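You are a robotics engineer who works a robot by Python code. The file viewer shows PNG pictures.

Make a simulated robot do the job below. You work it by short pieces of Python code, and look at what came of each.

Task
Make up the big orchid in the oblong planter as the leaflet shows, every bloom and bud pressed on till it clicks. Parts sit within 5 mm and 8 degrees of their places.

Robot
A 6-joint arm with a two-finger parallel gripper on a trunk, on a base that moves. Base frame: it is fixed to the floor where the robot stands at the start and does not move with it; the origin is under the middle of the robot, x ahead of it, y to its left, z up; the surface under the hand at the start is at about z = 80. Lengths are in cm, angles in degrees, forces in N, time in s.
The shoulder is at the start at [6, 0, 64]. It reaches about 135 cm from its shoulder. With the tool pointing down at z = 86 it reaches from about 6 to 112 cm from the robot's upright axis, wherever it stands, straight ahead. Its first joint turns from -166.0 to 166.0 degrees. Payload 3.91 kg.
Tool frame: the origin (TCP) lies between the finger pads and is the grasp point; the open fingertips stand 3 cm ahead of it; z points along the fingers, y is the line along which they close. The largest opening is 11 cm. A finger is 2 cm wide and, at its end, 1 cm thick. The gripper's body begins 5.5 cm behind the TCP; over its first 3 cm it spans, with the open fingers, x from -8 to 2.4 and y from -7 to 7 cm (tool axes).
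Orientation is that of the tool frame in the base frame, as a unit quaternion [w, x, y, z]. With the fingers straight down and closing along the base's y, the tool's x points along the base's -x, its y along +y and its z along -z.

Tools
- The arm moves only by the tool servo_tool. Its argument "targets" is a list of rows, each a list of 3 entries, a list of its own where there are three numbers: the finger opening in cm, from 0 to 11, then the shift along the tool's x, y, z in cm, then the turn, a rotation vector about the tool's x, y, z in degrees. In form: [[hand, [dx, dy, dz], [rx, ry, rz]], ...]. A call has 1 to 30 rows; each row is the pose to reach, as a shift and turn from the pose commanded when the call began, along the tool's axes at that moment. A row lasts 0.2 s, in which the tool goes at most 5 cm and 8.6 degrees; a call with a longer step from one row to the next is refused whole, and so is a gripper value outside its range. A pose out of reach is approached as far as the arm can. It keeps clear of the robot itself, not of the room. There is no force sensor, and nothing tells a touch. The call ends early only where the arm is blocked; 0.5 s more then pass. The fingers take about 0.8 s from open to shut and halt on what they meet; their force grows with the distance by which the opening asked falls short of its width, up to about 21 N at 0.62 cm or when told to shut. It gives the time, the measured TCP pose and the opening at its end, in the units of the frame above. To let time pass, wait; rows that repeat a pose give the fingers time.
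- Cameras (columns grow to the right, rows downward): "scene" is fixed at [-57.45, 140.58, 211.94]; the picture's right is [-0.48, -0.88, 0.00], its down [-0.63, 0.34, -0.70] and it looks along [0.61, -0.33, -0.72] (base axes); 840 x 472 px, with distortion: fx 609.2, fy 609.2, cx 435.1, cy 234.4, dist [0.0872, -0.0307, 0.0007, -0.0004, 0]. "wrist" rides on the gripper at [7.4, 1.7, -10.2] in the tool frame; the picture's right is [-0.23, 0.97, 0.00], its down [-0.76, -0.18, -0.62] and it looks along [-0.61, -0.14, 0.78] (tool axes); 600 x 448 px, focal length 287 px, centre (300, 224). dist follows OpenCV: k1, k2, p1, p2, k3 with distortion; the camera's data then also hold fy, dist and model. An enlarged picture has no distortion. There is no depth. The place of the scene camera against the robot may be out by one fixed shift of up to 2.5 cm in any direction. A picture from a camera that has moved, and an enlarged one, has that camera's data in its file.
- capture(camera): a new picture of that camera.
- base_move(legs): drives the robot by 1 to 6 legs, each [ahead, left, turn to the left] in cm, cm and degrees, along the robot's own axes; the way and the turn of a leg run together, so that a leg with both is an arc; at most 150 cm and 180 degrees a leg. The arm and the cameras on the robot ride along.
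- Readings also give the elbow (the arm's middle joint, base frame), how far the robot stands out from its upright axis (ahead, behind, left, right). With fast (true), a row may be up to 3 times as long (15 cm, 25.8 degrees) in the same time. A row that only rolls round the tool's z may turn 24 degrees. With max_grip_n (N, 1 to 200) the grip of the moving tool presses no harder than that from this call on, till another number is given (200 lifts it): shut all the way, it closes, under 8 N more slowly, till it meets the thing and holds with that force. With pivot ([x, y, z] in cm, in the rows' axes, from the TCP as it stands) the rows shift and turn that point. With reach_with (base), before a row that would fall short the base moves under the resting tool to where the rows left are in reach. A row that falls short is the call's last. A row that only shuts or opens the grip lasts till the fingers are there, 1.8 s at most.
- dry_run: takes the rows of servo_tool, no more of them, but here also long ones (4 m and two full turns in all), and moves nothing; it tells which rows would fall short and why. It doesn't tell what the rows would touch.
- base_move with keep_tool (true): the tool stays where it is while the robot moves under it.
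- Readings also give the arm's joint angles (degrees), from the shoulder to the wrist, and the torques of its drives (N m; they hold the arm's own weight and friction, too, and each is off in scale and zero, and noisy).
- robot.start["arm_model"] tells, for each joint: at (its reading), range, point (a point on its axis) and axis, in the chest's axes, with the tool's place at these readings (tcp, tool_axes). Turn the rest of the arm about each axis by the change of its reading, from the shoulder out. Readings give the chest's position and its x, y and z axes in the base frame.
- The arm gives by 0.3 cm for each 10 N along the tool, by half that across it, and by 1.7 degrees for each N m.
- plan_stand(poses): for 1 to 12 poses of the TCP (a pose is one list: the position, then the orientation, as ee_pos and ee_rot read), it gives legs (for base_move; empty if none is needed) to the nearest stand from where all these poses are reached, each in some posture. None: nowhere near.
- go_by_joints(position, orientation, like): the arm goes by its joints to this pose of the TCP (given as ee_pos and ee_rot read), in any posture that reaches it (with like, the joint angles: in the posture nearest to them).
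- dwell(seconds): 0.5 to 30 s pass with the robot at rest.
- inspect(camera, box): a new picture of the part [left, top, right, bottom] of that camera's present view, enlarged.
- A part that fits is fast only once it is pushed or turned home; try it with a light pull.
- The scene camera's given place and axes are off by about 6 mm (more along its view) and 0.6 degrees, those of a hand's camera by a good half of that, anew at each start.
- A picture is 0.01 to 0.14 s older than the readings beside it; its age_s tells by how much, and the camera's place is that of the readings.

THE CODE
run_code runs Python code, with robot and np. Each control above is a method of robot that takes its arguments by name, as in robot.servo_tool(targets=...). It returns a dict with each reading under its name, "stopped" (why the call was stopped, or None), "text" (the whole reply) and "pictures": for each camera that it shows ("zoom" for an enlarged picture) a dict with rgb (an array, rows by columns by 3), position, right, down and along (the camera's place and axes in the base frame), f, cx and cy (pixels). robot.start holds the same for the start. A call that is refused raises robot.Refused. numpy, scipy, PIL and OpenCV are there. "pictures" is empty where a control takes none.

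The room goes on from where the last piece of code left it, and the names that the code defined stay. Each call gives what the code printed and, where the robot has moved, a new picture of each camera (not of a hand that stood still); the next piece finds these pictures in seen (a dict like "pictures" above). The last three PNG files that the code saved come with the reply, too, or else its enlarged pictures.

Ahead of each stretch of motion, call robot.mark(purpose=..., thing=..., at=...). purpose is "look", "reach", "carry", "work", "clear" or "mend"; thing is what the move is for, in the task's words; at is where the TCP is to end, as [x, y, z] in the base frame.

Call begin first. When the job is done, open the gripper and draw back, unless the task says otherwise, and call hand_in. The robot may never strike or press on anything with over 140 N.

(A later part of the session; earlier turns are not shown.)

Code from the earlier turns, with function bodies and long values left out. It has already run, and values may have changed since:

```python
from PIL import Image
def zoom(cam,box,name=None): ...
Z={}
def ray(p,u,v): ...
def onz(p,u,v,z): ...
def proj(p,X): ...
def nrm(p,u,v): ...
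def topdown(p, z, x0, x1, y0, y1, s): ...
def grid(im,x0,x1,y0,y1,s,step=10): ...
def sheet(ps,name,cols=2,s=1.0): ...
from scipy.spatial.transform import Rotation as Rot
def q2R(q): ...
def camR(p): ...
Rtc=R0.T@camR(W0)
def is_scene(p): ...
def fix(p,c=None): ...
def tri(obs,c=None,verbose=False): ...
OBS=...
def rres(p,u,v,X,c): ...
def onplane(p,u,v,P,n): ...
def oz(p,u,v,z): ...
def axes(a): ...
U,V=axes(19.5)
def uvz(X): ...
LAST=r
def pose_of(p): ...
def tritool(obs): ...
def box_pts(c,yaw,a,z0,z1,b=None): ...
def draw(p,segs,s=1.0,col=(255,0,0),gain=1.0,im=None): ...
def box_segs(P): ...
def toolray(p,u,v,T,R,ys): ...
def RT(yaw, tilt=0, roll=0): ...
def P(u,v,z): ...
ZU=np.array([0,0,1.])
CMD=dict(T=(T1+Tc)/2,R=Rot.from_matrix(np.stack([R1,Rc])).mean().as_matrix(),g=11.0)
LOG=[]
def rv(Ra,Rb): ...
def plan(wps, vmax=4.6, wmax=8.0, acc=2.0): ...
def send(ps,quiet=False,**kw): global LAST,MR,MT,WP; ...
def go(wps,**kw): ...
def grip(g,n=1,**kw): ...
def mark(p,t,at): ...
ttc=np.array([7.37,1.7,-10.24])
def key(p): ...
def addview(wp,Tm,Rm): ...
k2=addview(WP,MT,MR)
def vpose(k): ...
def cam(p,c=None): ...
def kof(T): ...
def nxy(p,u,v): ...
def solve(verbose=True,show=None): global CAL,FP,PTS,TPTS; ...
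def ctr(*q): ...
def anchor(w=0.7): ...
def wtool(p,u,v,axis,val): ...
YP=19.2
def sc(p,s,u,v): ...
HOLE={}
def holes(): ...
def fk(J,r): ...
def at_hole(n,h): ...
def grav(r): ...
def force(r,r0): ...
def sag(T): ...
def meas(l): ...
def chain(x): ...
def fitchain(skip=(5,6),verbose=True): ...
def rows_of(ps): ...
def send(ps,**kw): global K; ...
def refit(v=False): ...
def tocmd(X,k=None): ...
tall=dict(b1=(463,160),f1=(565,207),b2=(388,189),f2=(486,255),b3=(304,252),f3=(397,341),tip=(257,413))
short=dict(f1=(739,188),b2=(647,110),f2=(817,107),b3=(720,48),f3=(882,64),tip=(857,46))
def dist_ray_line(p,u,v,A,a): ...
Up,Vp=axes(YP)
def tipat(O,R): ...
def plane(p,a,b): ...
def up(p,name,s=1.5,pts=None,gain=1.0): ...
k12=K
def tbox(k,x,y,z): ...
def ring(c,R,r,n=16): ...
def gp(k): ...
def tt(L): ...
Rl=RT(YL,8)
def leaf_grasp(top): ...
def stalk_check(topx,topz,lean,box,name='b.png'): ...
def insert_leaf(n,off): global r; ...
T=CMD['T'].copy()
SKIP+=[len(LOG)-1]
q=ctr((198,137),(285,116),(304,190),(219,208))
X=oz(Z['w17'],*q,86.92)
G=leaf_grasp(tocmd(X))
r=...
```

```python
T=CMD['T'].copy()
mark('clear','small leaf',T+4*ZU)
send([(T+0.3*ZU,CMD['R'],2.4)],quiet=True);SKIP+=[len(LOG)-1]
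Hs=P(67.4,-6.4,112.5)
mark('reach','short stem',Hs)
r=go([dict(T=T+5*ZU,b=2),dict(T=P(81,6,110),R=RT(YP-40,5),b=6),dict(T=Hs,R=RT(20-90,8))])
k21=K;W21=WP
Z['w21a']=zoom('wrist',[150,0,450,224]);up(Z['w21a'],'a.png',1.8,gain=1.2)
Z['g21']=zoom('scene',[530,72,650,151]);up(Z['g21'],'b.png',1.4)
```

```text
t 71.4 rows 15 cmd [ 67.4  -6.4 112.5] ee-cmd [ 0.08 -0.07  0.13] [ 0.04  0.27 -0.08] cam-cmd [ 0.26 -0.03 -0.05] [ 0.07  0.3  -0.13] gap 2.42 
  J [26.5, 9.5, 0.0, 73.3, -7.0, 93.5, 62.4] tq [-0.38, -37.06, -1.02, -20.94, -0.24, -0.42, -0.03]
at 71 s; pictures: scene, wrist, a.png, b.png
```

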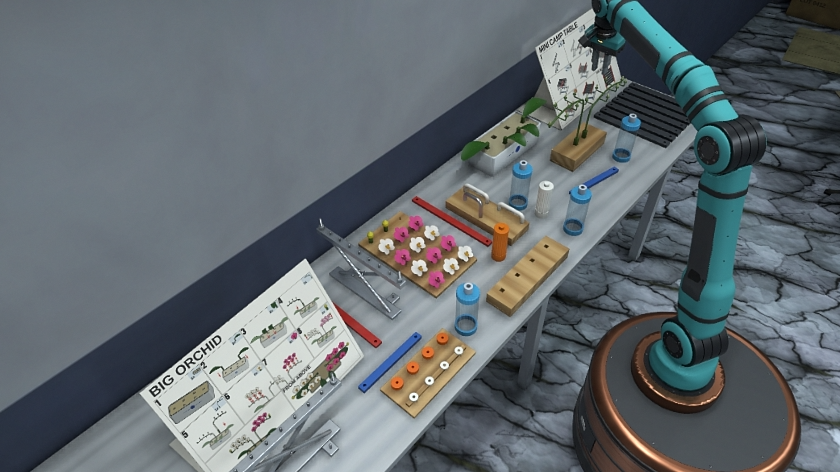

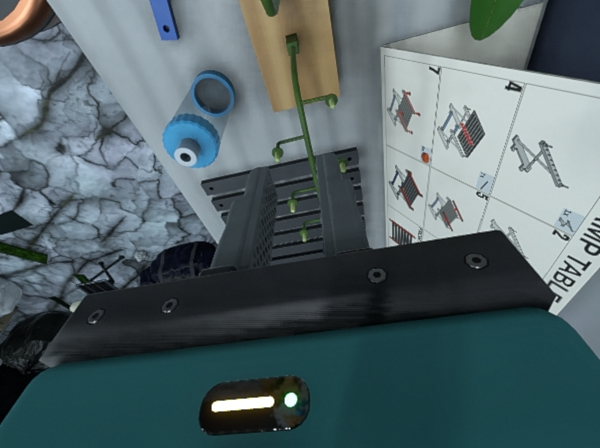

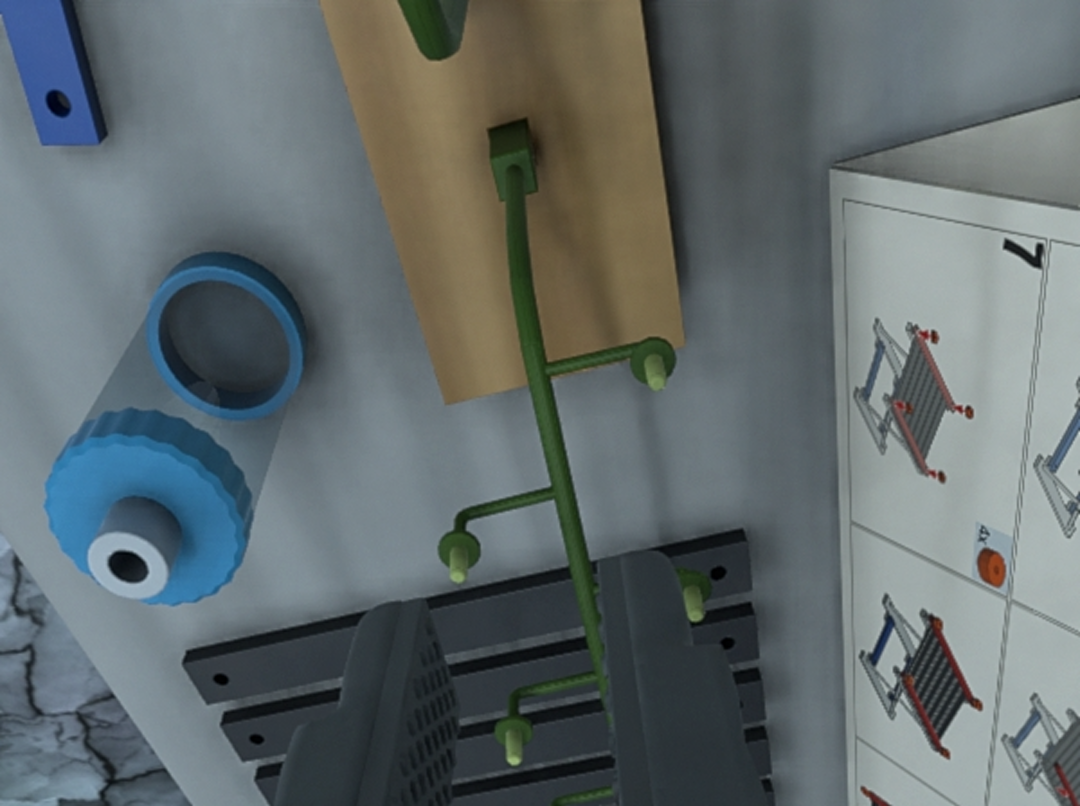

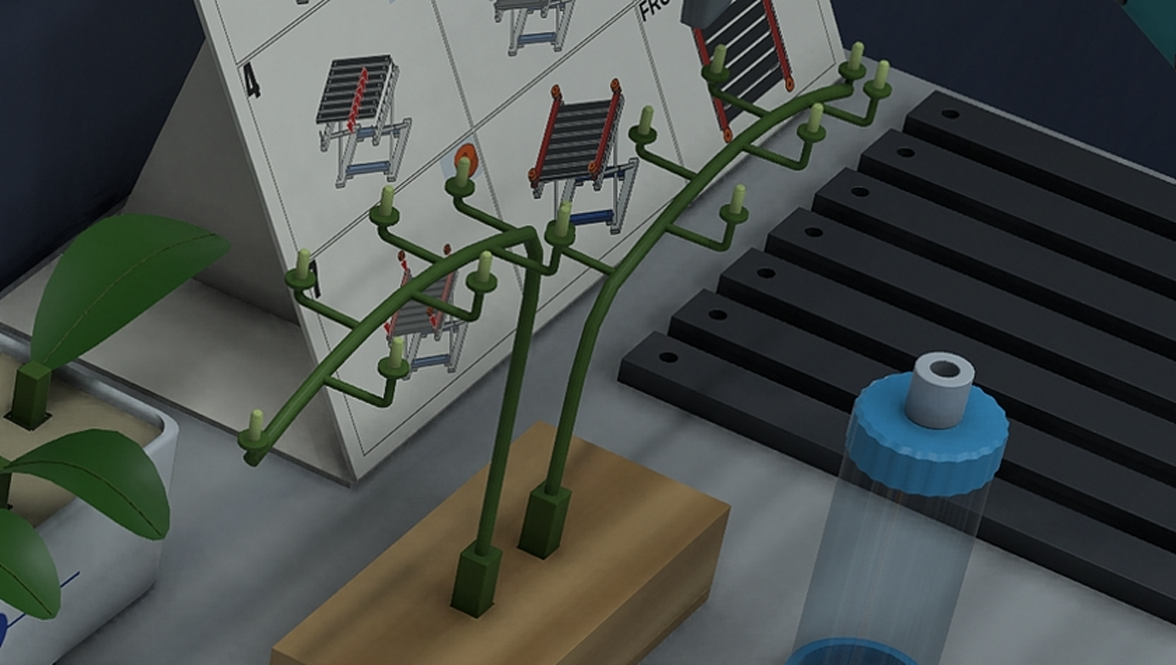

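```python
w=lambda u,v: sc(Z['w21a'],1.8,u,v);s_=lambda u,v: sc(Z['st1'],1.4,u,v)
OBS['bRR'].append(w(684,343));OBS['barR'].append(w(58,102));OBS['spR'].append(w(127,566));OBS['bFR']=[w(446,405),s_(730,507)]
OBS['sl1'].append(w(221,679));OBS['sl1b']=[w(717,573),s_(668,357)]
ST={'Sf1':((458,575),(739,188)),'Sb2':((696,615),(647,110)),'Sf2':((515,758),(817,107)),'Sf1c':((460,548),(734,212)),'Sf2c':((514,732),(811,131)),'Sjb1':((541,371),(618,275)),'Sjf1':((562,491),(662,226)),'Sjf2':((602,680),(740,146)),'Sft':((514,171),(551,491))}
for n,(a,b) in ST.items(): OBS[n]=[w(*a),s_(*b)]
OBS['Sft'].append((Z['w0b'],102,197))
solve(show=list(ST)+['bRR','barR','spR','bFR','sl1','sl1b','R0','BL0'])
print('b1',uvz(oz(*w(657,381),99.0)),uvz(oz(*w(657,381),99.5)))
print('tall bend',uvz(oz(*w(437,50),102)))
print('tall f3',uvz(tri([(Z['w0b'],560,217),(Z['g0b'],142,341)],verbose=True)))
```

```text
CAL [ 0.53 -0.24 -1.87  0.02  0.16  0.12  0.04  0.27 -0.37 -0.11  0.11 -0.33] FP [0.95 0.08 3.01] 
sd  [0.19 0.18 0.3  0.07 0.06 0.06 0.04 0.03 0.07 0.08 0.08 0.08 0.02 0.02
 0.04]
view [-0.01  0.04  0.03 -0.01  0.06 -0.05]
view [ 0.03 -0.04 -0.03  0.04 -0.06  0.01]
view [-0.03  0.01 -0.01 -0.    0.    0.  ]
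view [-0.02 -0.04  0.01 -0.04 -0.03  0.05]
view [-0.03  0.02 -0.02  0.01  0.06 -0.03]
view [ 0.01  0.02 -0.02  0.01  0.02  0.  ]
view [ 0.04 -0.01  0.05  0.03 -0.06 -0.02]
Sf1 [ 64.95 -11.47 100.18] [0.01, 0.01]
Sb2 [ 70.6  -14.17  99.96] [0.01, 0.03]
Sf2 [ 65.07 -17.09 101.04] [0.01, 0.02]
Sf1c [ 64.96 -11.42  99.09] [0.03, 0.06]
Sf2c [ 65.06 -17.05  99.99] [0.01, 0.02]
Sjb1 [67.75 -8.59 96.43] [0.01, 0.02]
Sjf1 [ 67.69 -11.43  97.28] [0.0, 0.0]
Sjf2 [ 67.74 -17.17  98.17] [0.05, 0.1]
Sft [67.59 -6.49 87.31] [0.03, 0.09, 0.15]
bRR [ 72.18 -13.75  84.7 ] [0.08, 0.06, 0.01]
barR [53.01 -2.86 81.1 ] [0.01, 0.01, 0.01]
spR [ 55.11 -11.41  96.48] [0.01, 0.02, 0.0]
bFR [ 63.29 -14.08  84.6 ] [0.02, 0.03]
sl1 [ 47.82 -26.77  81.09] [0.01, 0.02, 0.01]
sl1b [ 72.77 -26.04  81.27] [0.01, 0.01]
R0 [86.78  0.2  87.45] [0.01, 0.0]
BL0 [88.94 13.28 87.45] [0.01, 0.03]
scr1 [ 2.29  4.6  -6.36] [0.01, 0.01, 0.04, 0.08]
scr2 [ 2.28  2.55 -6.35] [0.01, 0.01, 0.02, 0.03]
led [ 2.49  0.7  -8.78] [0.01, 0.02, 0.04, 0.04, 0.02, 0.05]
scr3 [ 2.3  -2.49 -6.38] [0.0, 0.01]
scr4 [ 2.31 -4.55 -6.38] [0.0, 0.02]
[[-0.0, -0.01], [0.01, 0.05], [-0.01, -0.01], [-0.01, -0.04], [-0.07, -0.03], [-0.01, -0.1], [-0.07, -0.11], [-0.02, 0.03], [-0.01, 0.0], [0.0, -0.01], [0.0, -0.03], [0.04, 0.04]]
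b1 [70.44 -8.28 99.  ] [70.42 -8.05 99.5 ]
tall bend [ 67.58  -0.84 102.  ]
[ 55.85  35.29 106.84] [0.033, 0.065]
tall f3 [ 64.43  14.62 106.84]
at 71 s; pictures: none, as the robot has not moved
```

```python
Uh,Vh=axes(20.5)
fS=PTS['Sft'].copy();fT=fS+5.0*Vh
def side(q,lat,f0): return onplane(*s_(*q),f0+lat*Uh,Uh)
print('tall foot',uvz(side((481,551),0,fT)),'short foot',uvz(side((551,490),0,fS)))
tallP={n:side(q,{'b':2.72,'f':-2.82,'t':-0.05}[n[0]],fT) for n,q in tall.items()}
short['b1']=None
shortP={n:side(q,{'b':2.87,'f':-2.67,'t':0.1}[n[0]],fS) for n,q in short.items() if q};shortP['b1']=oz(*w(657,381),98.55)
for n in tallP: print('T',n,uvz(tallP[n]))
for n in shortP: print('S',n,uvz(shortP[n]))
tallA=[side(q,0,fT) for q in[(481,551),(512,385),(535,252),(530,234),(500,240),(470,253),(440,269),(410,291),(365,331),(320,380),(257,452)]]
shortA=[side(q,0.08,fS) for q in[(551,490),(578,375),(592,322),(612,283),(662,226),(700,181),(740,146),(775,118),(815,99),(847,90)]]
print([uvz(x).tolist() for x in tallA]);print([uvz(x).tolist() for x in shortA])
```

```text
tall foot [67.5  -1.29 87.42] short foot [67.59 -6.5  87.46]
T b1 [ 70.18   1.15 105.2 ]
T f1 [ 64.59   3.63 106.84]
T b2 [ 70.08   6.64 106.65]
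T f2 [ 64.5    9.18 107.62]
T b3 [ 69.99  12.15 106.77]
T f3 [ 64.4   14.74 106.93]
T tip [ 67.1   18.79 104.78]
S f1 [ 65.01 -11.59 100.09]
S b2 [ 70.59 -14.11  99.99]
S f2 [ 65.11 -17.19 100.99]
S b3 [ 70.69 -19.63 100.18]
S f3 [ 65.2  -22.58 100.37]
S tip [ 68.04 -26.5   98.22]
S b1 [70.46 -8.49 98.55]
[[67.5, -1.29, 87.42], [67.5, -1.02, 95.39], [67.49, -0.66, 101.53], [67.48, 0.07, 102.68], [67.44, 2.45, 103.61], [67.4, 4.68, 104.17], [67.36, 6.83, 104.58], [67.32, 8.85, 104.68], [67.27, 11.75, 104.48], [67.22, 14.49, 103.85], [67.16, 18.24, 102.8]]
[[67.67, -6.67, 87.33], [67.68, -6.88, 92.71], [67.68, -7.11, 95.05], [67.7, -8.15, 96.3], [67.76, -11.59, 97.17], [67.81, -14.19, 97.93], [67.86, -17.23, 98.05], [67.91, -19.99, 98.0], [67.97, -23.51, 97.19], [68.02, -26.55, 96.17]]
at 71 s; pictures: none, as the robot has not moved
```

```python
def seg_pts(a,b,r,step=0.25):
    n=int(np.ceil(np.linalg.norm(b-a)/step))+1;return [np.append(a+(b-a)*t,r) for t in np.linspace(0,1,n)]
def stem_cloud(A,Pg,Ud):
    o=[]
    for a,b in zip(A[:-1],A[1:]): o+=seg_pts(a,b,0.31)
    o+=seg_pts(A[0],A[0]-6.7*ZU,0.8)
    arch=np.array([x[:3] for x in o]);br=[]
    for n,p in Pg.items():
        d=arch-p;d-=np.outer(d@Ud,Ud);j=arch[np.argmin(np.linalg.norm(d[:,:2],axis=1)+(arch[:,2]<A[2][2])*9)]
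        e=np.array([p[0],p[1],j[2]]);br+=seg_pts(j,e,0.22)+seg_pts(e,p-0.2*ZU,0.24)
        br+=[np.append(p-1.15*ZU+0.55*np.array([np.cos(a),np.sin(a),0]),0.15) for a in np.linspace(0,6.28,12)]
    return np.array(o),np.array(br)
def sdbox(X,c,h):
    q=np.abs(X-c)-h;return np.linalg.norm(np.maximum(q,0),axis=1)+np.minimum(q.max(1),0)
def bx(x0,x1,y0,y1,z0,z1): return np.array([x0+x1,y0+y1,z0+z1])/2,np.array([x1-x0,y1-y0,z1-z0])/2
def clear(T,R,g,C):
    X=(C[:,:3]-T)@R;r=C[:,3];Xa=X.copy();Xa[:,1]=np.abs(Xa[:,1]);h=g/2
    d={}
    d['finger']=np.minimum.reduce([sdbox(Xa,*bx(-1,1,h,h+1.0,0.2,3)),sdbox(Xa,*bx(-1,1,h,h+1.7,-4,0.3)),sdbox(Xa,*bx(-1.2,1.2,h,h+1.9,-6.8,-4))])
    d['body']=np.minimum(sdbox(X,*bx(-2.5,2.5,-5.9,5.9,-11,-5.5)),sdbox(X,*bx(-5,-2,-2,2,-11,-5.8)))
    rr=np.hypot(X[:,0]+9.8,X[:,1]+0.7)-2.1;zz=np.abs(X[:,2]+4)-1.2
    d['gopro']=np.minimum(sdbox(X,*bx(-12.2,-8.1,-3.5,3.5,-11,-4.1)),np.hypot(np.maximum(rr,0),np.maximum(zz,0))+np.minimum(np.maximum(rr,zz),0))
    d['cam']=sdbox((X-ttc)@Rtc,np.array([0,0,-1.4]),np.array([1.6,1.6,1.6]))
    return {k:round(float((v-r).min()),2) for k,v in d.items()}
TA,TB=stem_cloud(tallA,tallP,Uh);SA,SB=stem_cloud(shortA,shortP,Uh)
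TC_=np.vstack([TA,TB]);SC_=np.vstack([SA,SB])
for th in(8,11,14,17):
  for zt in(94.0,94.5,95.0):
    R=RT(20.6-90,th);d=R[:,2];p0=P(67.68,-7.1,96.4);O=p0+d*(96.4-zt)/-d[2];T=O-3*d
    print(th,zt,'own',clear(T,R,2.0,SB),'tall',clear(T,R,2.0,TC_))
T,R=vpose(k12);im=draw(Z['g2'],box_segs([vpose(k2)[0]+vpose(k2)[1]@(ttc+Rtc@[a*1.6,b*1.6,z]) for z in(0.2,-3) for a,b in((-1,-1),(-1,1),(1,1),(1,-1))])+tbox(k2,(-12.2,-8.1),(-3.5,3.5),(-11,-4.1))+tbox(k2,(-2.5,2.5),(-5.9,5.9),(-11,-5.5)),1.3,gain=1.4);Image.fromarray(im).save('a.png')
```

```text
8 94.0 own {'finger': -0.09, 'body': 3.38, 'gopro': 0.2, 'cam': 12.11} tall {'finger': 4.25, 'body': 2.86, 'gopro': 13.07, 'cam': 0.6}
8 94.5 own {'finger': -0.09, 'body': 3.88, 'gopro': 0.7, 'cam': 12.5} tall {'finger': 4.25, 'body': 2.92, 'gopro': 13.07, 'cam': 1.0}
8 95.0 own {'finger': 0.23, 'body': 4.37, 'gopro': 1.2, 'cam': 12.89} tall {'finger': 4.25, 'body': 3.05, 'gopro': 13.07, 'cam': 1.39}
11 94.0 own {'finger': -0.05, 'body': 3.61, 'gopro': 0.74, 'cam': 12.22} tall {'finger': 3.94, 'body': 2.54, 'gopro': 12.76, 'cam': 0.25}
11 94.5 own {'finger': -0.05, 'body': 4.12, 'gopro': 1.24, 'cam': 12.62} tall {'finger': 3.94, 'body': 2.55, 'gopro': 12.75, 'cam': 0.6}
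11 95.0 own {'finger': 0.22, 'body': 4.62, 'gopro': 1.75, 'cam': 13.01} tall {'finger': 3.94, 'body': 2.65, 'gopro': 12.75, 'cam': 1.02}
14 94.0 own {'finger': -0.01, 'body': 3.85, 'gopro': 1.27, 'cam': 12.32} tall {'finger': 3.61, 'body': 2.2, 'gopro': 12.44, 'cam': 0.06}
14 94.5 own {'finger': -0.01, 'body': 4.36, 'gopro': 1.79, 'cam': 12.72} tall {'finger': 3.61, 'body': 2.2, 'gopro': 12.42, 'cam': 0.16}
14 95.0 own {'finger': 0.21, 'body': 4.87, 'gopro': 2.3, 'cam': 13.12} tall {'finger': 3.61, 'body': 2.26, 'gopro': 12.42, 'cam': 0.25}
17 94.0 own {'finger': 0.03, 'body': 4.09, 'gopro': 1.81, 'cam': 12.42} tall {'finger': 3.28, 'body': 1.85, 'gopro': 12.12, 'cam': -0.07}
17 94.5 own {'finger': 0.03, 'body': 4.6, 'gopro': 2.33, 'cam': 12.83} tall {'finger': 3.28, 'body': 1.85, 'gopro': 12.08, 'cam': -0.45}
17 95.0 own {'finger': 0.19, 'body': 5.12, 'gopro': 2.85, 'cam': 13.23} tall {'finger': 3.28, 'body': 1.87, 'gopro': 12.07, 'cam': -0.25}
at 71 s; pictures: a.png
```

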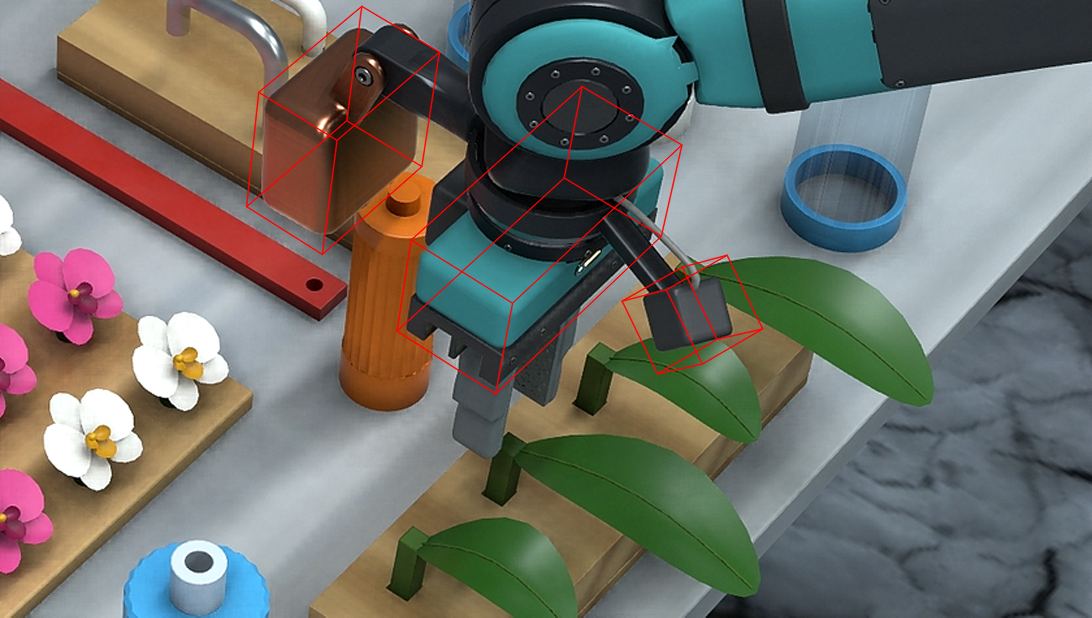

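```python
Rs=RT(20.6-90,9);d=Rs[:,2];p0=P(67.68,-6.8,96.4);O=p0+d*(96.4-94.5)/-d[2];Gs=O-3*d
for h in(0,1,2,3,4): print(h,clear(Gs+h*ZU,Rs,1.7,SB),clear(Gs+h*ZU,Rs,1.7,TC_))
refit()
mark('reach','short stem',Gs)
r=go([dict(T=Gs+3.3*ZU,R=Rs,g=1.7,v=3.5)]);k22=K
Z['w22']=zoom('wrist',[215,40,395,230])
segs=list(zip(shortA[:-1],shortA[1:]))+[(shortP['b1'],shortP['b1']-2*ZU)]
Image.fromarray(draw(Z['w22'],segs,1.8,gain=1.3)).save('a.png')
Z['g22']=zoom('scene',[555,50,655,150]);up(Z['g22'],'b.png',1.5)
```

```text
0 {'finger': 0.22, 'body': 4.01, 'gopro': 0.95, 'cam': 12.76} {'finger': 3.83, 'body': 2.51, 'gopro': 12.67, 'cam': 0.92}
1 {'finger': 0.37, 'body': 4.98, 'gopro': 1.92, 'cam': 13.43} {'finger': 3.98, 'body': 2.98, 'gopro': 12.83, 'cam': 1.85}
2 {'finger': 0.31, 'body': 5.96, 'gopro': 2.9, 'cam': 14.1} {'finger': 4.25, 'body': 3.52, 'gopro': 12.98, 'cam': 2.59}
3 {'finger': 0.39, 'body': 6.94, 'gopro': 3.89, 'cam': 14.77} {'finger': 4.49, 'body': 3.97, 'gopro': 13.16, 'cam': 3.34}
4 {'finger': 0.81, 'body': 7.86, 'gopro': 4.87, 'cam': 15.45} {'finger': 4.64, 'body': 4.41, 'gopro': 13.41, 'cam': 3.84}
refit [ 0.04 -0.01 -0.02] [ 0.    0.04 -0.03]
t 73.1 rows 5 cmd [ 67.68  -6.63 100.76] ee-cmd [ 0.02 -0.06 -0.06] [-0.11  0.16  0.19] cam-cmd [ 0.03 -0.1  -0.02] [-0.27  0.11  0.22] gap 1.72 
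  J [26.4, 8.3, 0.0, 87.2, -7.9, 80.1, 63.8] tq [0.1, -37.61, -1.06, -21.4, -0.26, -0.59, -0.04]
at 73 s; pictures: scene, wrist, a.png, b.png
```

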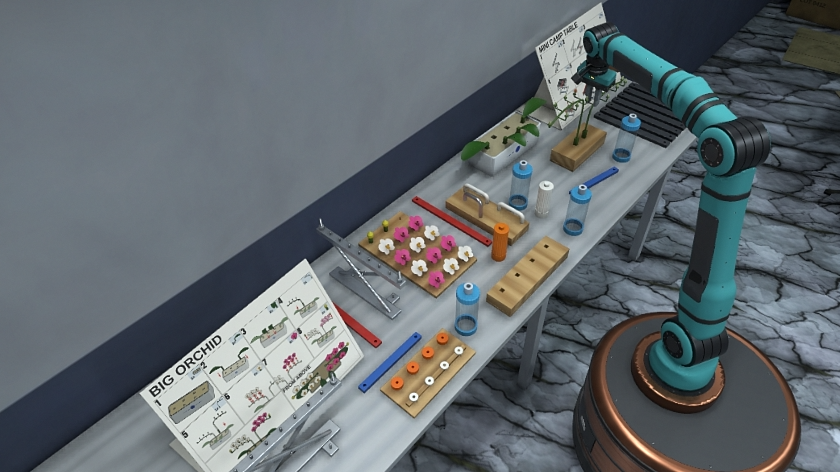

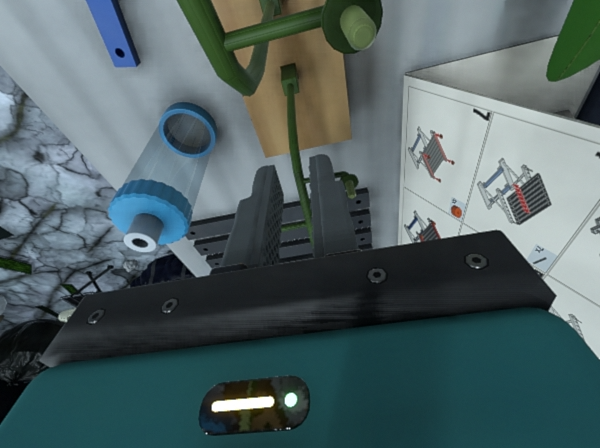

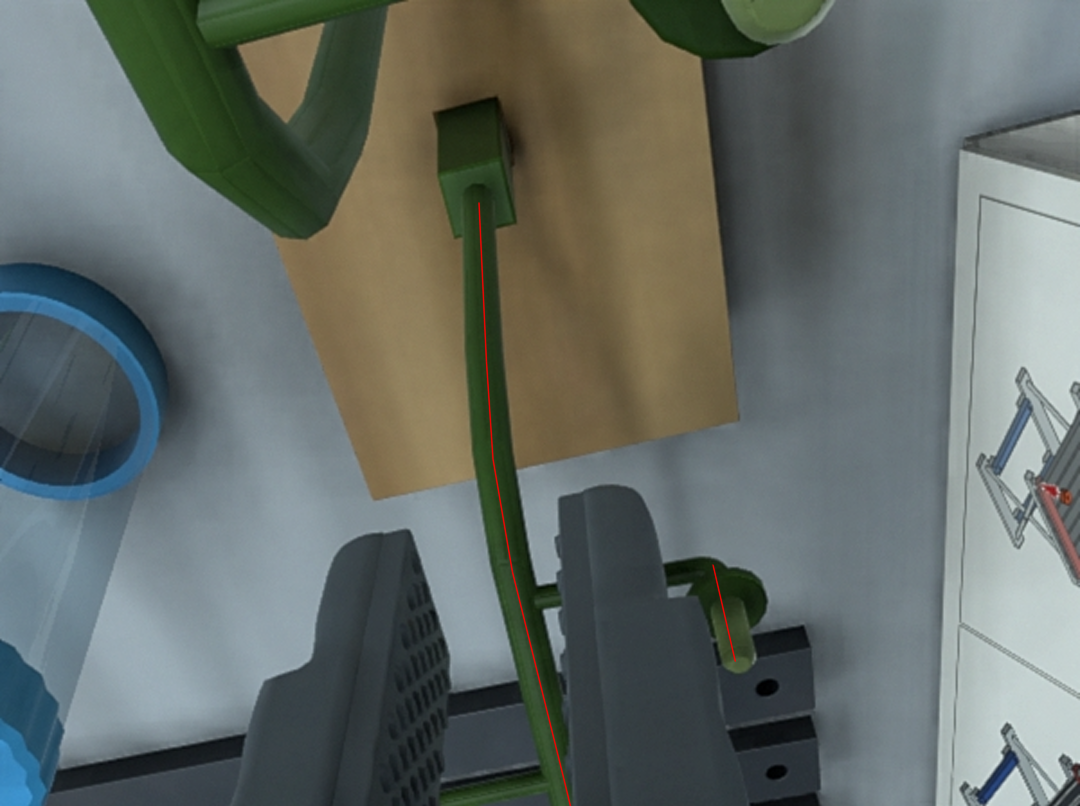

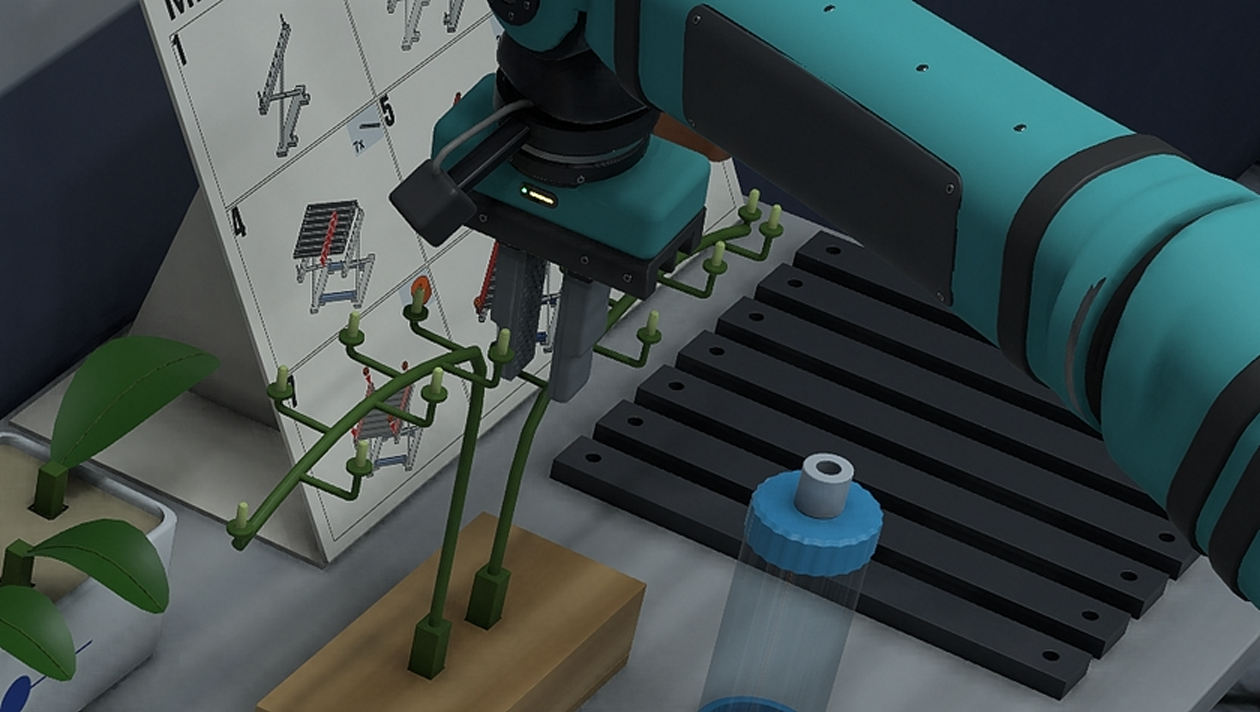

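```python
q=[sc(Z['w22'],1.8,*x) for x in[(440,175),(509,158),(515,223),(455,238)]]
c=[oz(*x,87.4) for x in q];print([uvz(x).tolist() for x in c],uvz(np.mean(c,0)))
print('tall b1',uvz(tri([(WP,359,30),s_(463,160)],verbose=True)))
r_free=LAST;Gs2=Gs+0.02*V
mark('reach','short stem',Gs2)
r=send(plan([dict(T=Gs2,v=1.3)])+[(Gs2,Rs,0)]);print(force(r,r_free));k23=K
Z['w23']=zoom('wrist',[235,50,365,210]);up(Z['w23'],'a.png',1.8,gain=1.3)
Z['g23']=zoom('scene',[555,60,645,145]);up(Z['g23'],'b.png',1.5)
```

```text
[[67.12, -6.04, 87.4], [68.38, -6.02, 87.4], [68.25, -7.15, 87.4], [67.11, -7.18, 87.4]] [67.71 -6.6  87.4 ]
[ 65.97  24.3  105.02] [0.007, 0.015]
tall b1 [ 70.29   0.89 105.02]
t 74.6 rows 4 cmd [67.68 -6.61 97.46] ee-cmd [-0.25  0.05 -0.04] [-0.17  0.06  0.19] cam-cmd [-0.15  0.04 -0.01] [-0.23  0.05  0.15] gap 0.51 
  J [26.3, 8.3, 0.0, 90.7, -8.0, 76.6, 64.3] tq [-0.36, -36.3, -0.81, -20.81, -0.26, -0.34, -0.1]
(array([-1.1, -0.2,  1.3]), array([-0.5,  1.2,  0.2,  0.5,  0. ,  0.2, -0.1]))
at 75 s; pictures: scene, wrist, a.png, b.png
```

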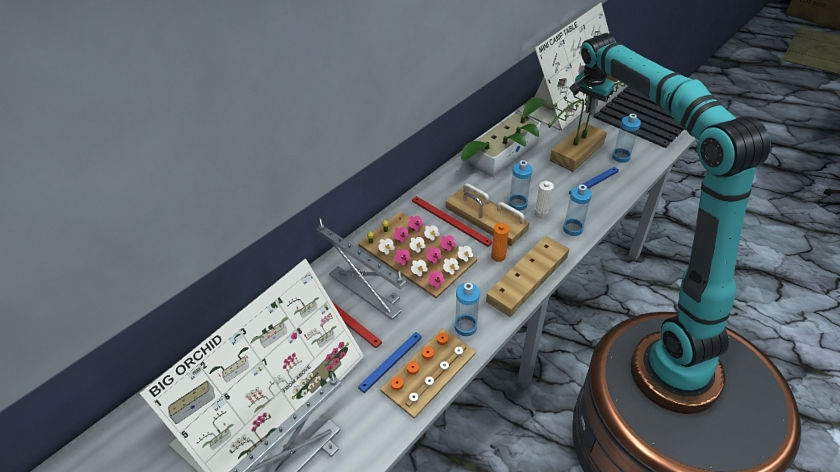

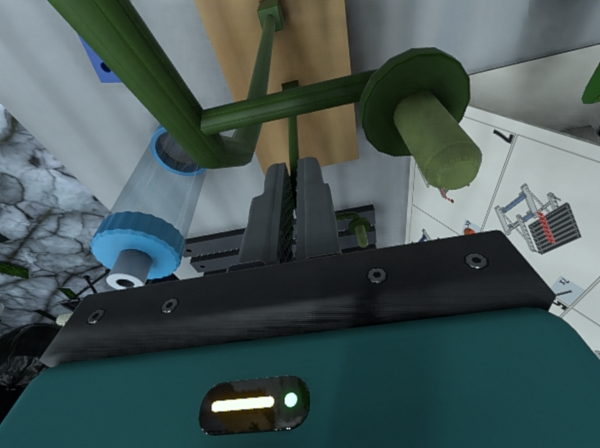

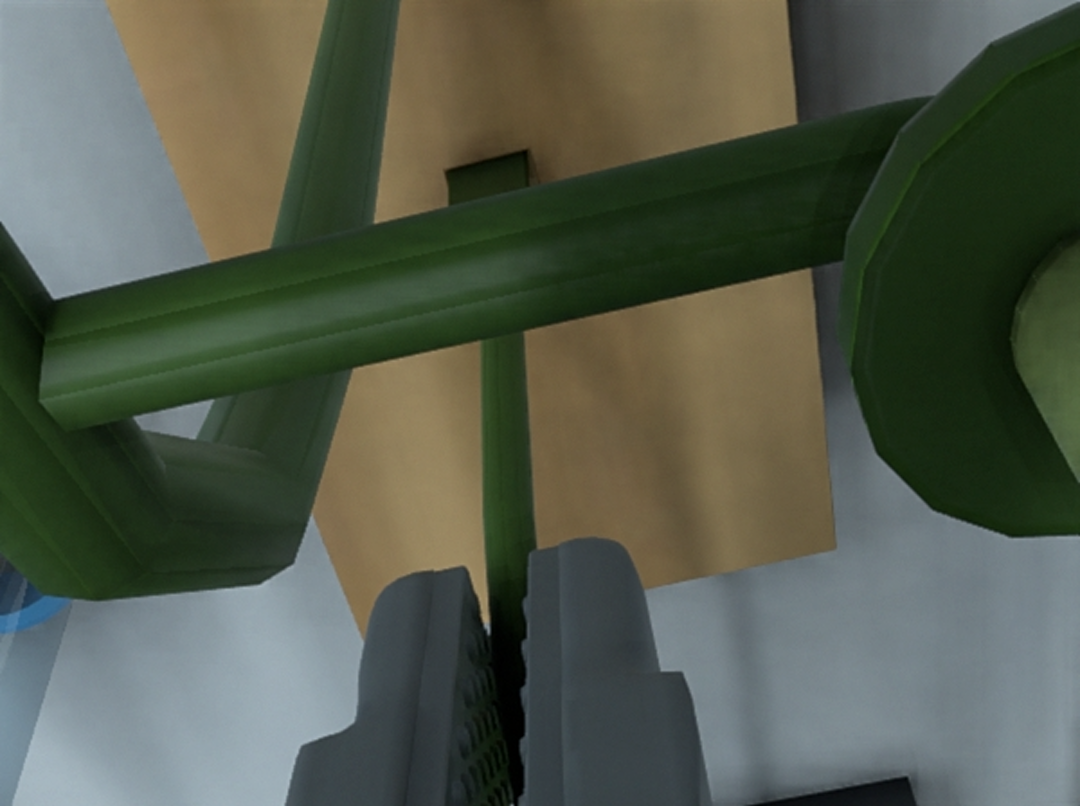

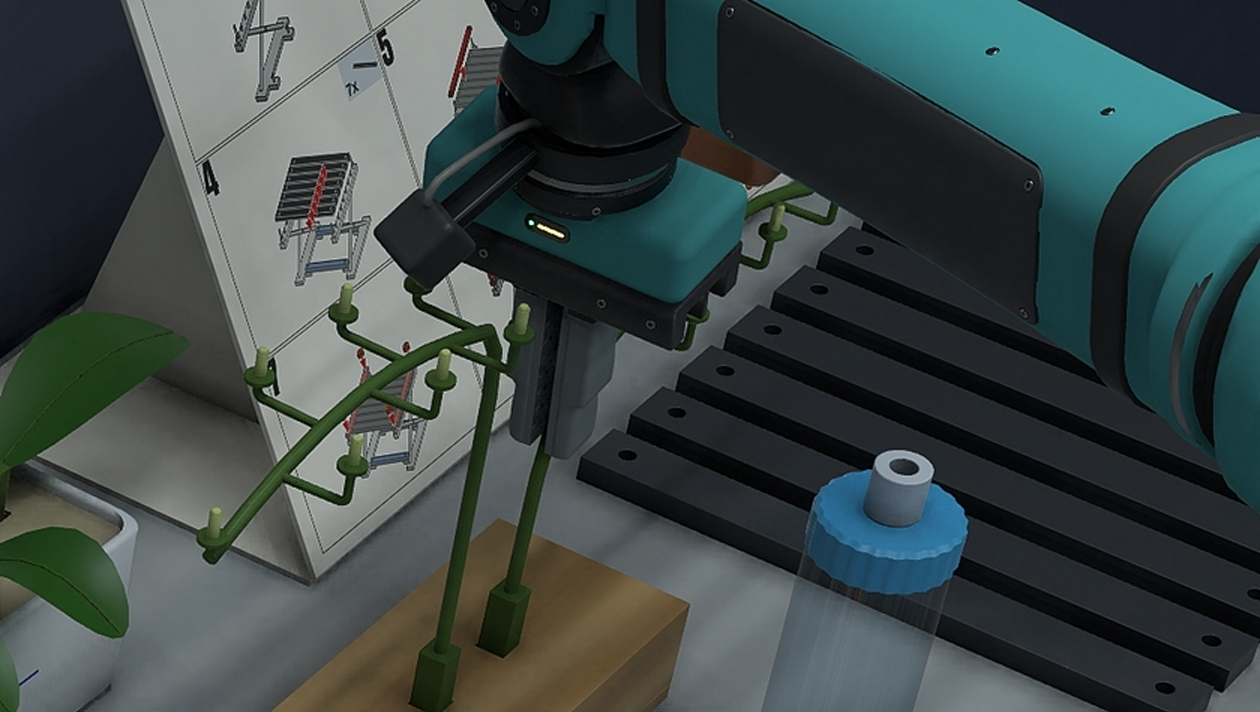

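```python
def frame(a,lean):
    z=ZU*np.cos(np.radians(lean))+a*np.sin(np.radians(lean));a2=a*np.cos(np.radians(lean))-ZU*np.sin(np.radians(lean));return np.stack([a2,np.cross(z,a2),z],1)
Tk,Rk=vpose(k23)
Fw=frame(-Vh,2.6);ow=P(67.6,-6.58,87.4)
Fs=Rk.T@Fw;os_=Rk.T@(ow-Tk);print(os_,Fs.round(3))
held=np.c_[(SC_[:,:3]-Tk)@Rk,SC_[:,3]]
Sloc={n:Fw.T@(p-P(67.7,-6.6,87.4)) for n,p in shortP.items()};SlocA=[Fw.T@(p-P(67.7,-6.6,87.4)) for p in shortA]
def stem_at(n,a,h):
    R=frame(a,0)@Fs.T;return HOLE[n]+(h+6.63)*ZU-R@os_,R
def leaf_cloud(top,a,L,Wd,Hh):
    o=seg_pts(top,top-2.2*ZU,0.6);b=np.cross(ZU,a)
    for t in np.linspace(0.03,1,25):
        for s in np.linspace(-1,1,7): o.append(np.append(top+a*(0.5+t*L)+b*s*Wd*np.sin(np.pi*t)**.7+ZU*Hh*np.sin(np.pi*t),0.25))
    return np.array(o)
LV=np.vstack([leaf_cloud(HOLE['L']+2.2*ZU,Vp,12,2.6,1.9),leaf_cloud(HOLE['R']+2.2*ZU,-Vp,12,2.6,1.9),leaf_cloud(HOLE['FL']+2.2*ZU,-Up,7.6,2.2,1.7),leaf_cloud(HOLE['FR']+2.2*ZU,-Up,7.6,2.2,1.7)])
LF=np.array([np.append(P(78.5+15*t+0.02*(-10.4-v),v,80+26.5*t),0.5) for t in np.linspace(0,1,40) for v in np.arange(-10.6,-50,-0.8)])
from scipy.spatial import cKDTree
def cc(A,Bc):
    d,i=cKDTree(Bc[:,:3]).query(A[:,:3]);return round(float((d-A[:,3]-Bc[i,3]).min()),1)
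def wc(T,R,h): return np.c_[T+h[:,:3]@R.T,h[:,3]]
G=CMD['T'].copy();H,RH=stem_at('BL',Vp,1.2);print(uvz(H))
def yawed(R,a): return Rot.from_euler('z',a,degrees=True).as_matrix()@R
wps=[dict(T=G+4.5*Fw[:,2],v=2.0,b=1),dict(T=P(69,-6.9,110),b=3),dict(T=P(74.5,-5,112),R=yawed(Rs,25),b=3),dict(T=P(75,2,112),R=yawed(Rs,95),b=3),dict(T=P(80,11,111.5),R=yawed(Rs,145),b=3),dict(T=H+4.5*ZU,R=RH,b=2.5),dict(T=H)]
ps=plan(wps,wmax=8.3)
for T_,R,g in ps:
    h=wc(T_,R,held);print(uvz(T_),'tall',cc(h,TC_),'leaves',cc(h,LV),'leaflet',cc(h,LF),'umax',round((h[:,:3]@U).max(),1),'foot z',round(h[:,2].min(),1),min(clear(T_,R,.5,TC_).values()))
print(len(ps))
```

```text
[1.54584291 0.08174493 9.91734583] [[-0.98   0.001 -0.2  ]
 [ 0.     1.     0.004]
 [ 0.2    0.004 -0.98 ]]
[ 88.27  15.81 105.31]
[67.68 -6.67 98.71] tall 3.9 leaves 14.4 leaflet 10.2 umax 71.5 foot z 81.9 2.03
[ 67.68  -6.76 100.67] tall 4.0 leaves 14.9 leaflet 10.7 umax 71.5 foot z 83.9 3.43
[ 67.81  -6.82 102.75] tall 4.1 leaves 14.7 leaflet 11.4 umax 71.6 foot z 85.9 4.81
[ 68.4   -6.86 106.33] tall 4.7 leaves 14.2 leaflet 12.6 umax 72.2 foot z 89.5 5.63
[ 70.    -6.53 109.98] tall 5.0 leaves 12.6 leaflet 13.0 umax 74.9 foot z 93.2 6.98
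[ 71.86  -5.91 111.04] tall 5.6 leaves 10.9 leaflet 12.2 umax 78.5 foot z 94.2 7.11
[ 73.14  -5.23 111.5 ] tall 6.1 leaves 9.7 leaflet 11.6 umax 81.5 foot z 94.7 7.1
[ 73.87  -4.49 111.75] tall 5.8 leaves 9.0 leaflet 9.5 umax 84.7 foot z 94.9 6.97
[ 74.32  -3.72 111.9 ] tall 5.4 leaves 8.6 leaflet 7.1 umax 87.5 foot z 95.1 6.75
[ 74.58  -2.93 111.97] tall 5.0 leaves 8.4 leaflet 5.3 umax 89.8 foot z 95.2 6.47
[ 74.7   -2.12 112.  ] tall 4.7 leaves 8.3 leaflet 4.1 umax 91.7 foot z 95.2 6.14
[ 74.76  -1.3  112.  ] tall 4.3 leaves 8.3 leaflet 3.5 umax 93.2 foot z 95.2 5.84
[ 74.83  -0.48 112.  ] tall 4.0 leaves 8.2 leaflet 5.0 umax 94.3 foot z 95.2 5.64
[ 74.95   0.39 111.99] tall 4.0 leaves 7.4 leaflet 7.7 umax 95.1 foot z 95.2 5.56
[ 75.15   1.33 111.98] tall 4.1 leaves 6.6 leaflet 9.8 umax 95.6 foot z 95.2 5.65
[ 75.45   2.35 111.95] tall 4.5 leaves 5.7 leaflet 12.6 umax 95.8 foot z 95.1 5.89
[ 75.9    3.5  111.91] tall 5.3 leaves 4.7 leaflet 15.7 umax 95.7 foot z 95.1 5.66
[ 76.59   4.87 111.84] tall 5.8 leaves 3.7 leaflet 16.7 umax 95.5 foot z 95.0 5.82
[ 77.41   6.33 111.76] tall 6.5 leaves 2.8 leaflet 17.7 umax 95.1 foot z 94.9 6.38
[ 78.22   7.8  111.68] tall 7.4 leaves 2.5 leaflet 18.8 umax 94.3 foot z 94.9 7.16
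[ 79.09   9.26 111.58] tall 8.5 leaves 2.4 leaflet 19.9 umax 93.2 foot z 94.8 8.01
[ 80.21  10.65 111.42] tall 9.3 leaves 2.3 leaflet 20.9 umax 92.1 foot z 94.6 8.71
[ 81.71  11.95 111.14] tall 10.5 leaves 2.5 leaflet 22.0 umax 91.8 foot z 94.3 9.99
[ 83.66  13.13 110.75] tall 11.9 leaves 3.0 leaflet 23.0 umax 91.8 foot z 93.9 11.32
[ 85.66  14.3  110.34] tall 13.4 leaves 3.2 leaflet 24.2 umax 91.7 foot z 93.5 12.49
[ 87.65  15.45 109.46] tall 14.9 leaves 3.5 leaflet 25.4 umax 91.5 foot z 92.7 13.76
[ 88.27  15.81 106.57] tall 15.0 leaves 3.1 leaflet 25.7 umax 91.5 foot z 89.8 13.07
[ 88.27  15.81 105.31] tall 15.0 leaves 3.1 leaflet 25.7 umax 91.5 foot z 88.5 12.56
28
at 75 s; pictures: none, as the robot has not moved
```

```python
print(robot.dry_run(targets=rows_of(ps))['text'])
mark('carry','short stem',H)
r=send(ps);k24=K
def stem_segs(T,R,Fs,os_,A,Pg):
    F=R@Fs;o=T+R@os_
    s=box_segs([o+F@[a*.6,b*.6,z] for z in(0,-6.3) for a,b in((-1,-1),(-1,1),(1,1),(1,-1))])
    s+=[(o+F@a,o+F@b) for a,b in zip(A[:-1],A[1:])]+[(o+F@p,o+F@(p-1.05*ZU)) for p in Pg.values()]
    for n in('BL','BR'): s+=box_segs(box_pts(HOLE[n],YP,1.62,87.45,87.45))
    return s
segs=stem_segs(*vpose(k24),Fs,os_,SlocA,Sloc)
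Z['w24']=zoom('wrist',[245,55,365,175]);Image.fromarray(draw(Z['w24'],segs,1.7,gain=1.3)).save('a.png')
Z['g24']=zoom('scene',[445,65,545,155]);Image.fromarray(draw(Z['g24'],segs,1.6,gain=1.4)).save('b.png')
Z['g24b']=zoom('scene',[475,105,535,145]);Image.fromarray(draw(Z['g24b'],segs,1.3,gain=1.5)).save('c.png')
```

```text
every row is in reach
t 80.8 rows 28 cmd [ 88.27  15.81 105.31] ee-cmd [0.07 0.17 0.01] [ 0.09 -0.18  0.23] cam-cmd [0.06 0.1  0.04] [ 0.12 -0.17  0.25] gap 0.51 
  J [10.4, 24.6, 0.0, 59.8, 11.6, 97.3, -98.5] tq [-0.71, -52.27, -1.12, -20.6, 0.36, -0.28, -0.03]
at 81 s; pictures: scene, wrist, a.png, b.png, c.png
```

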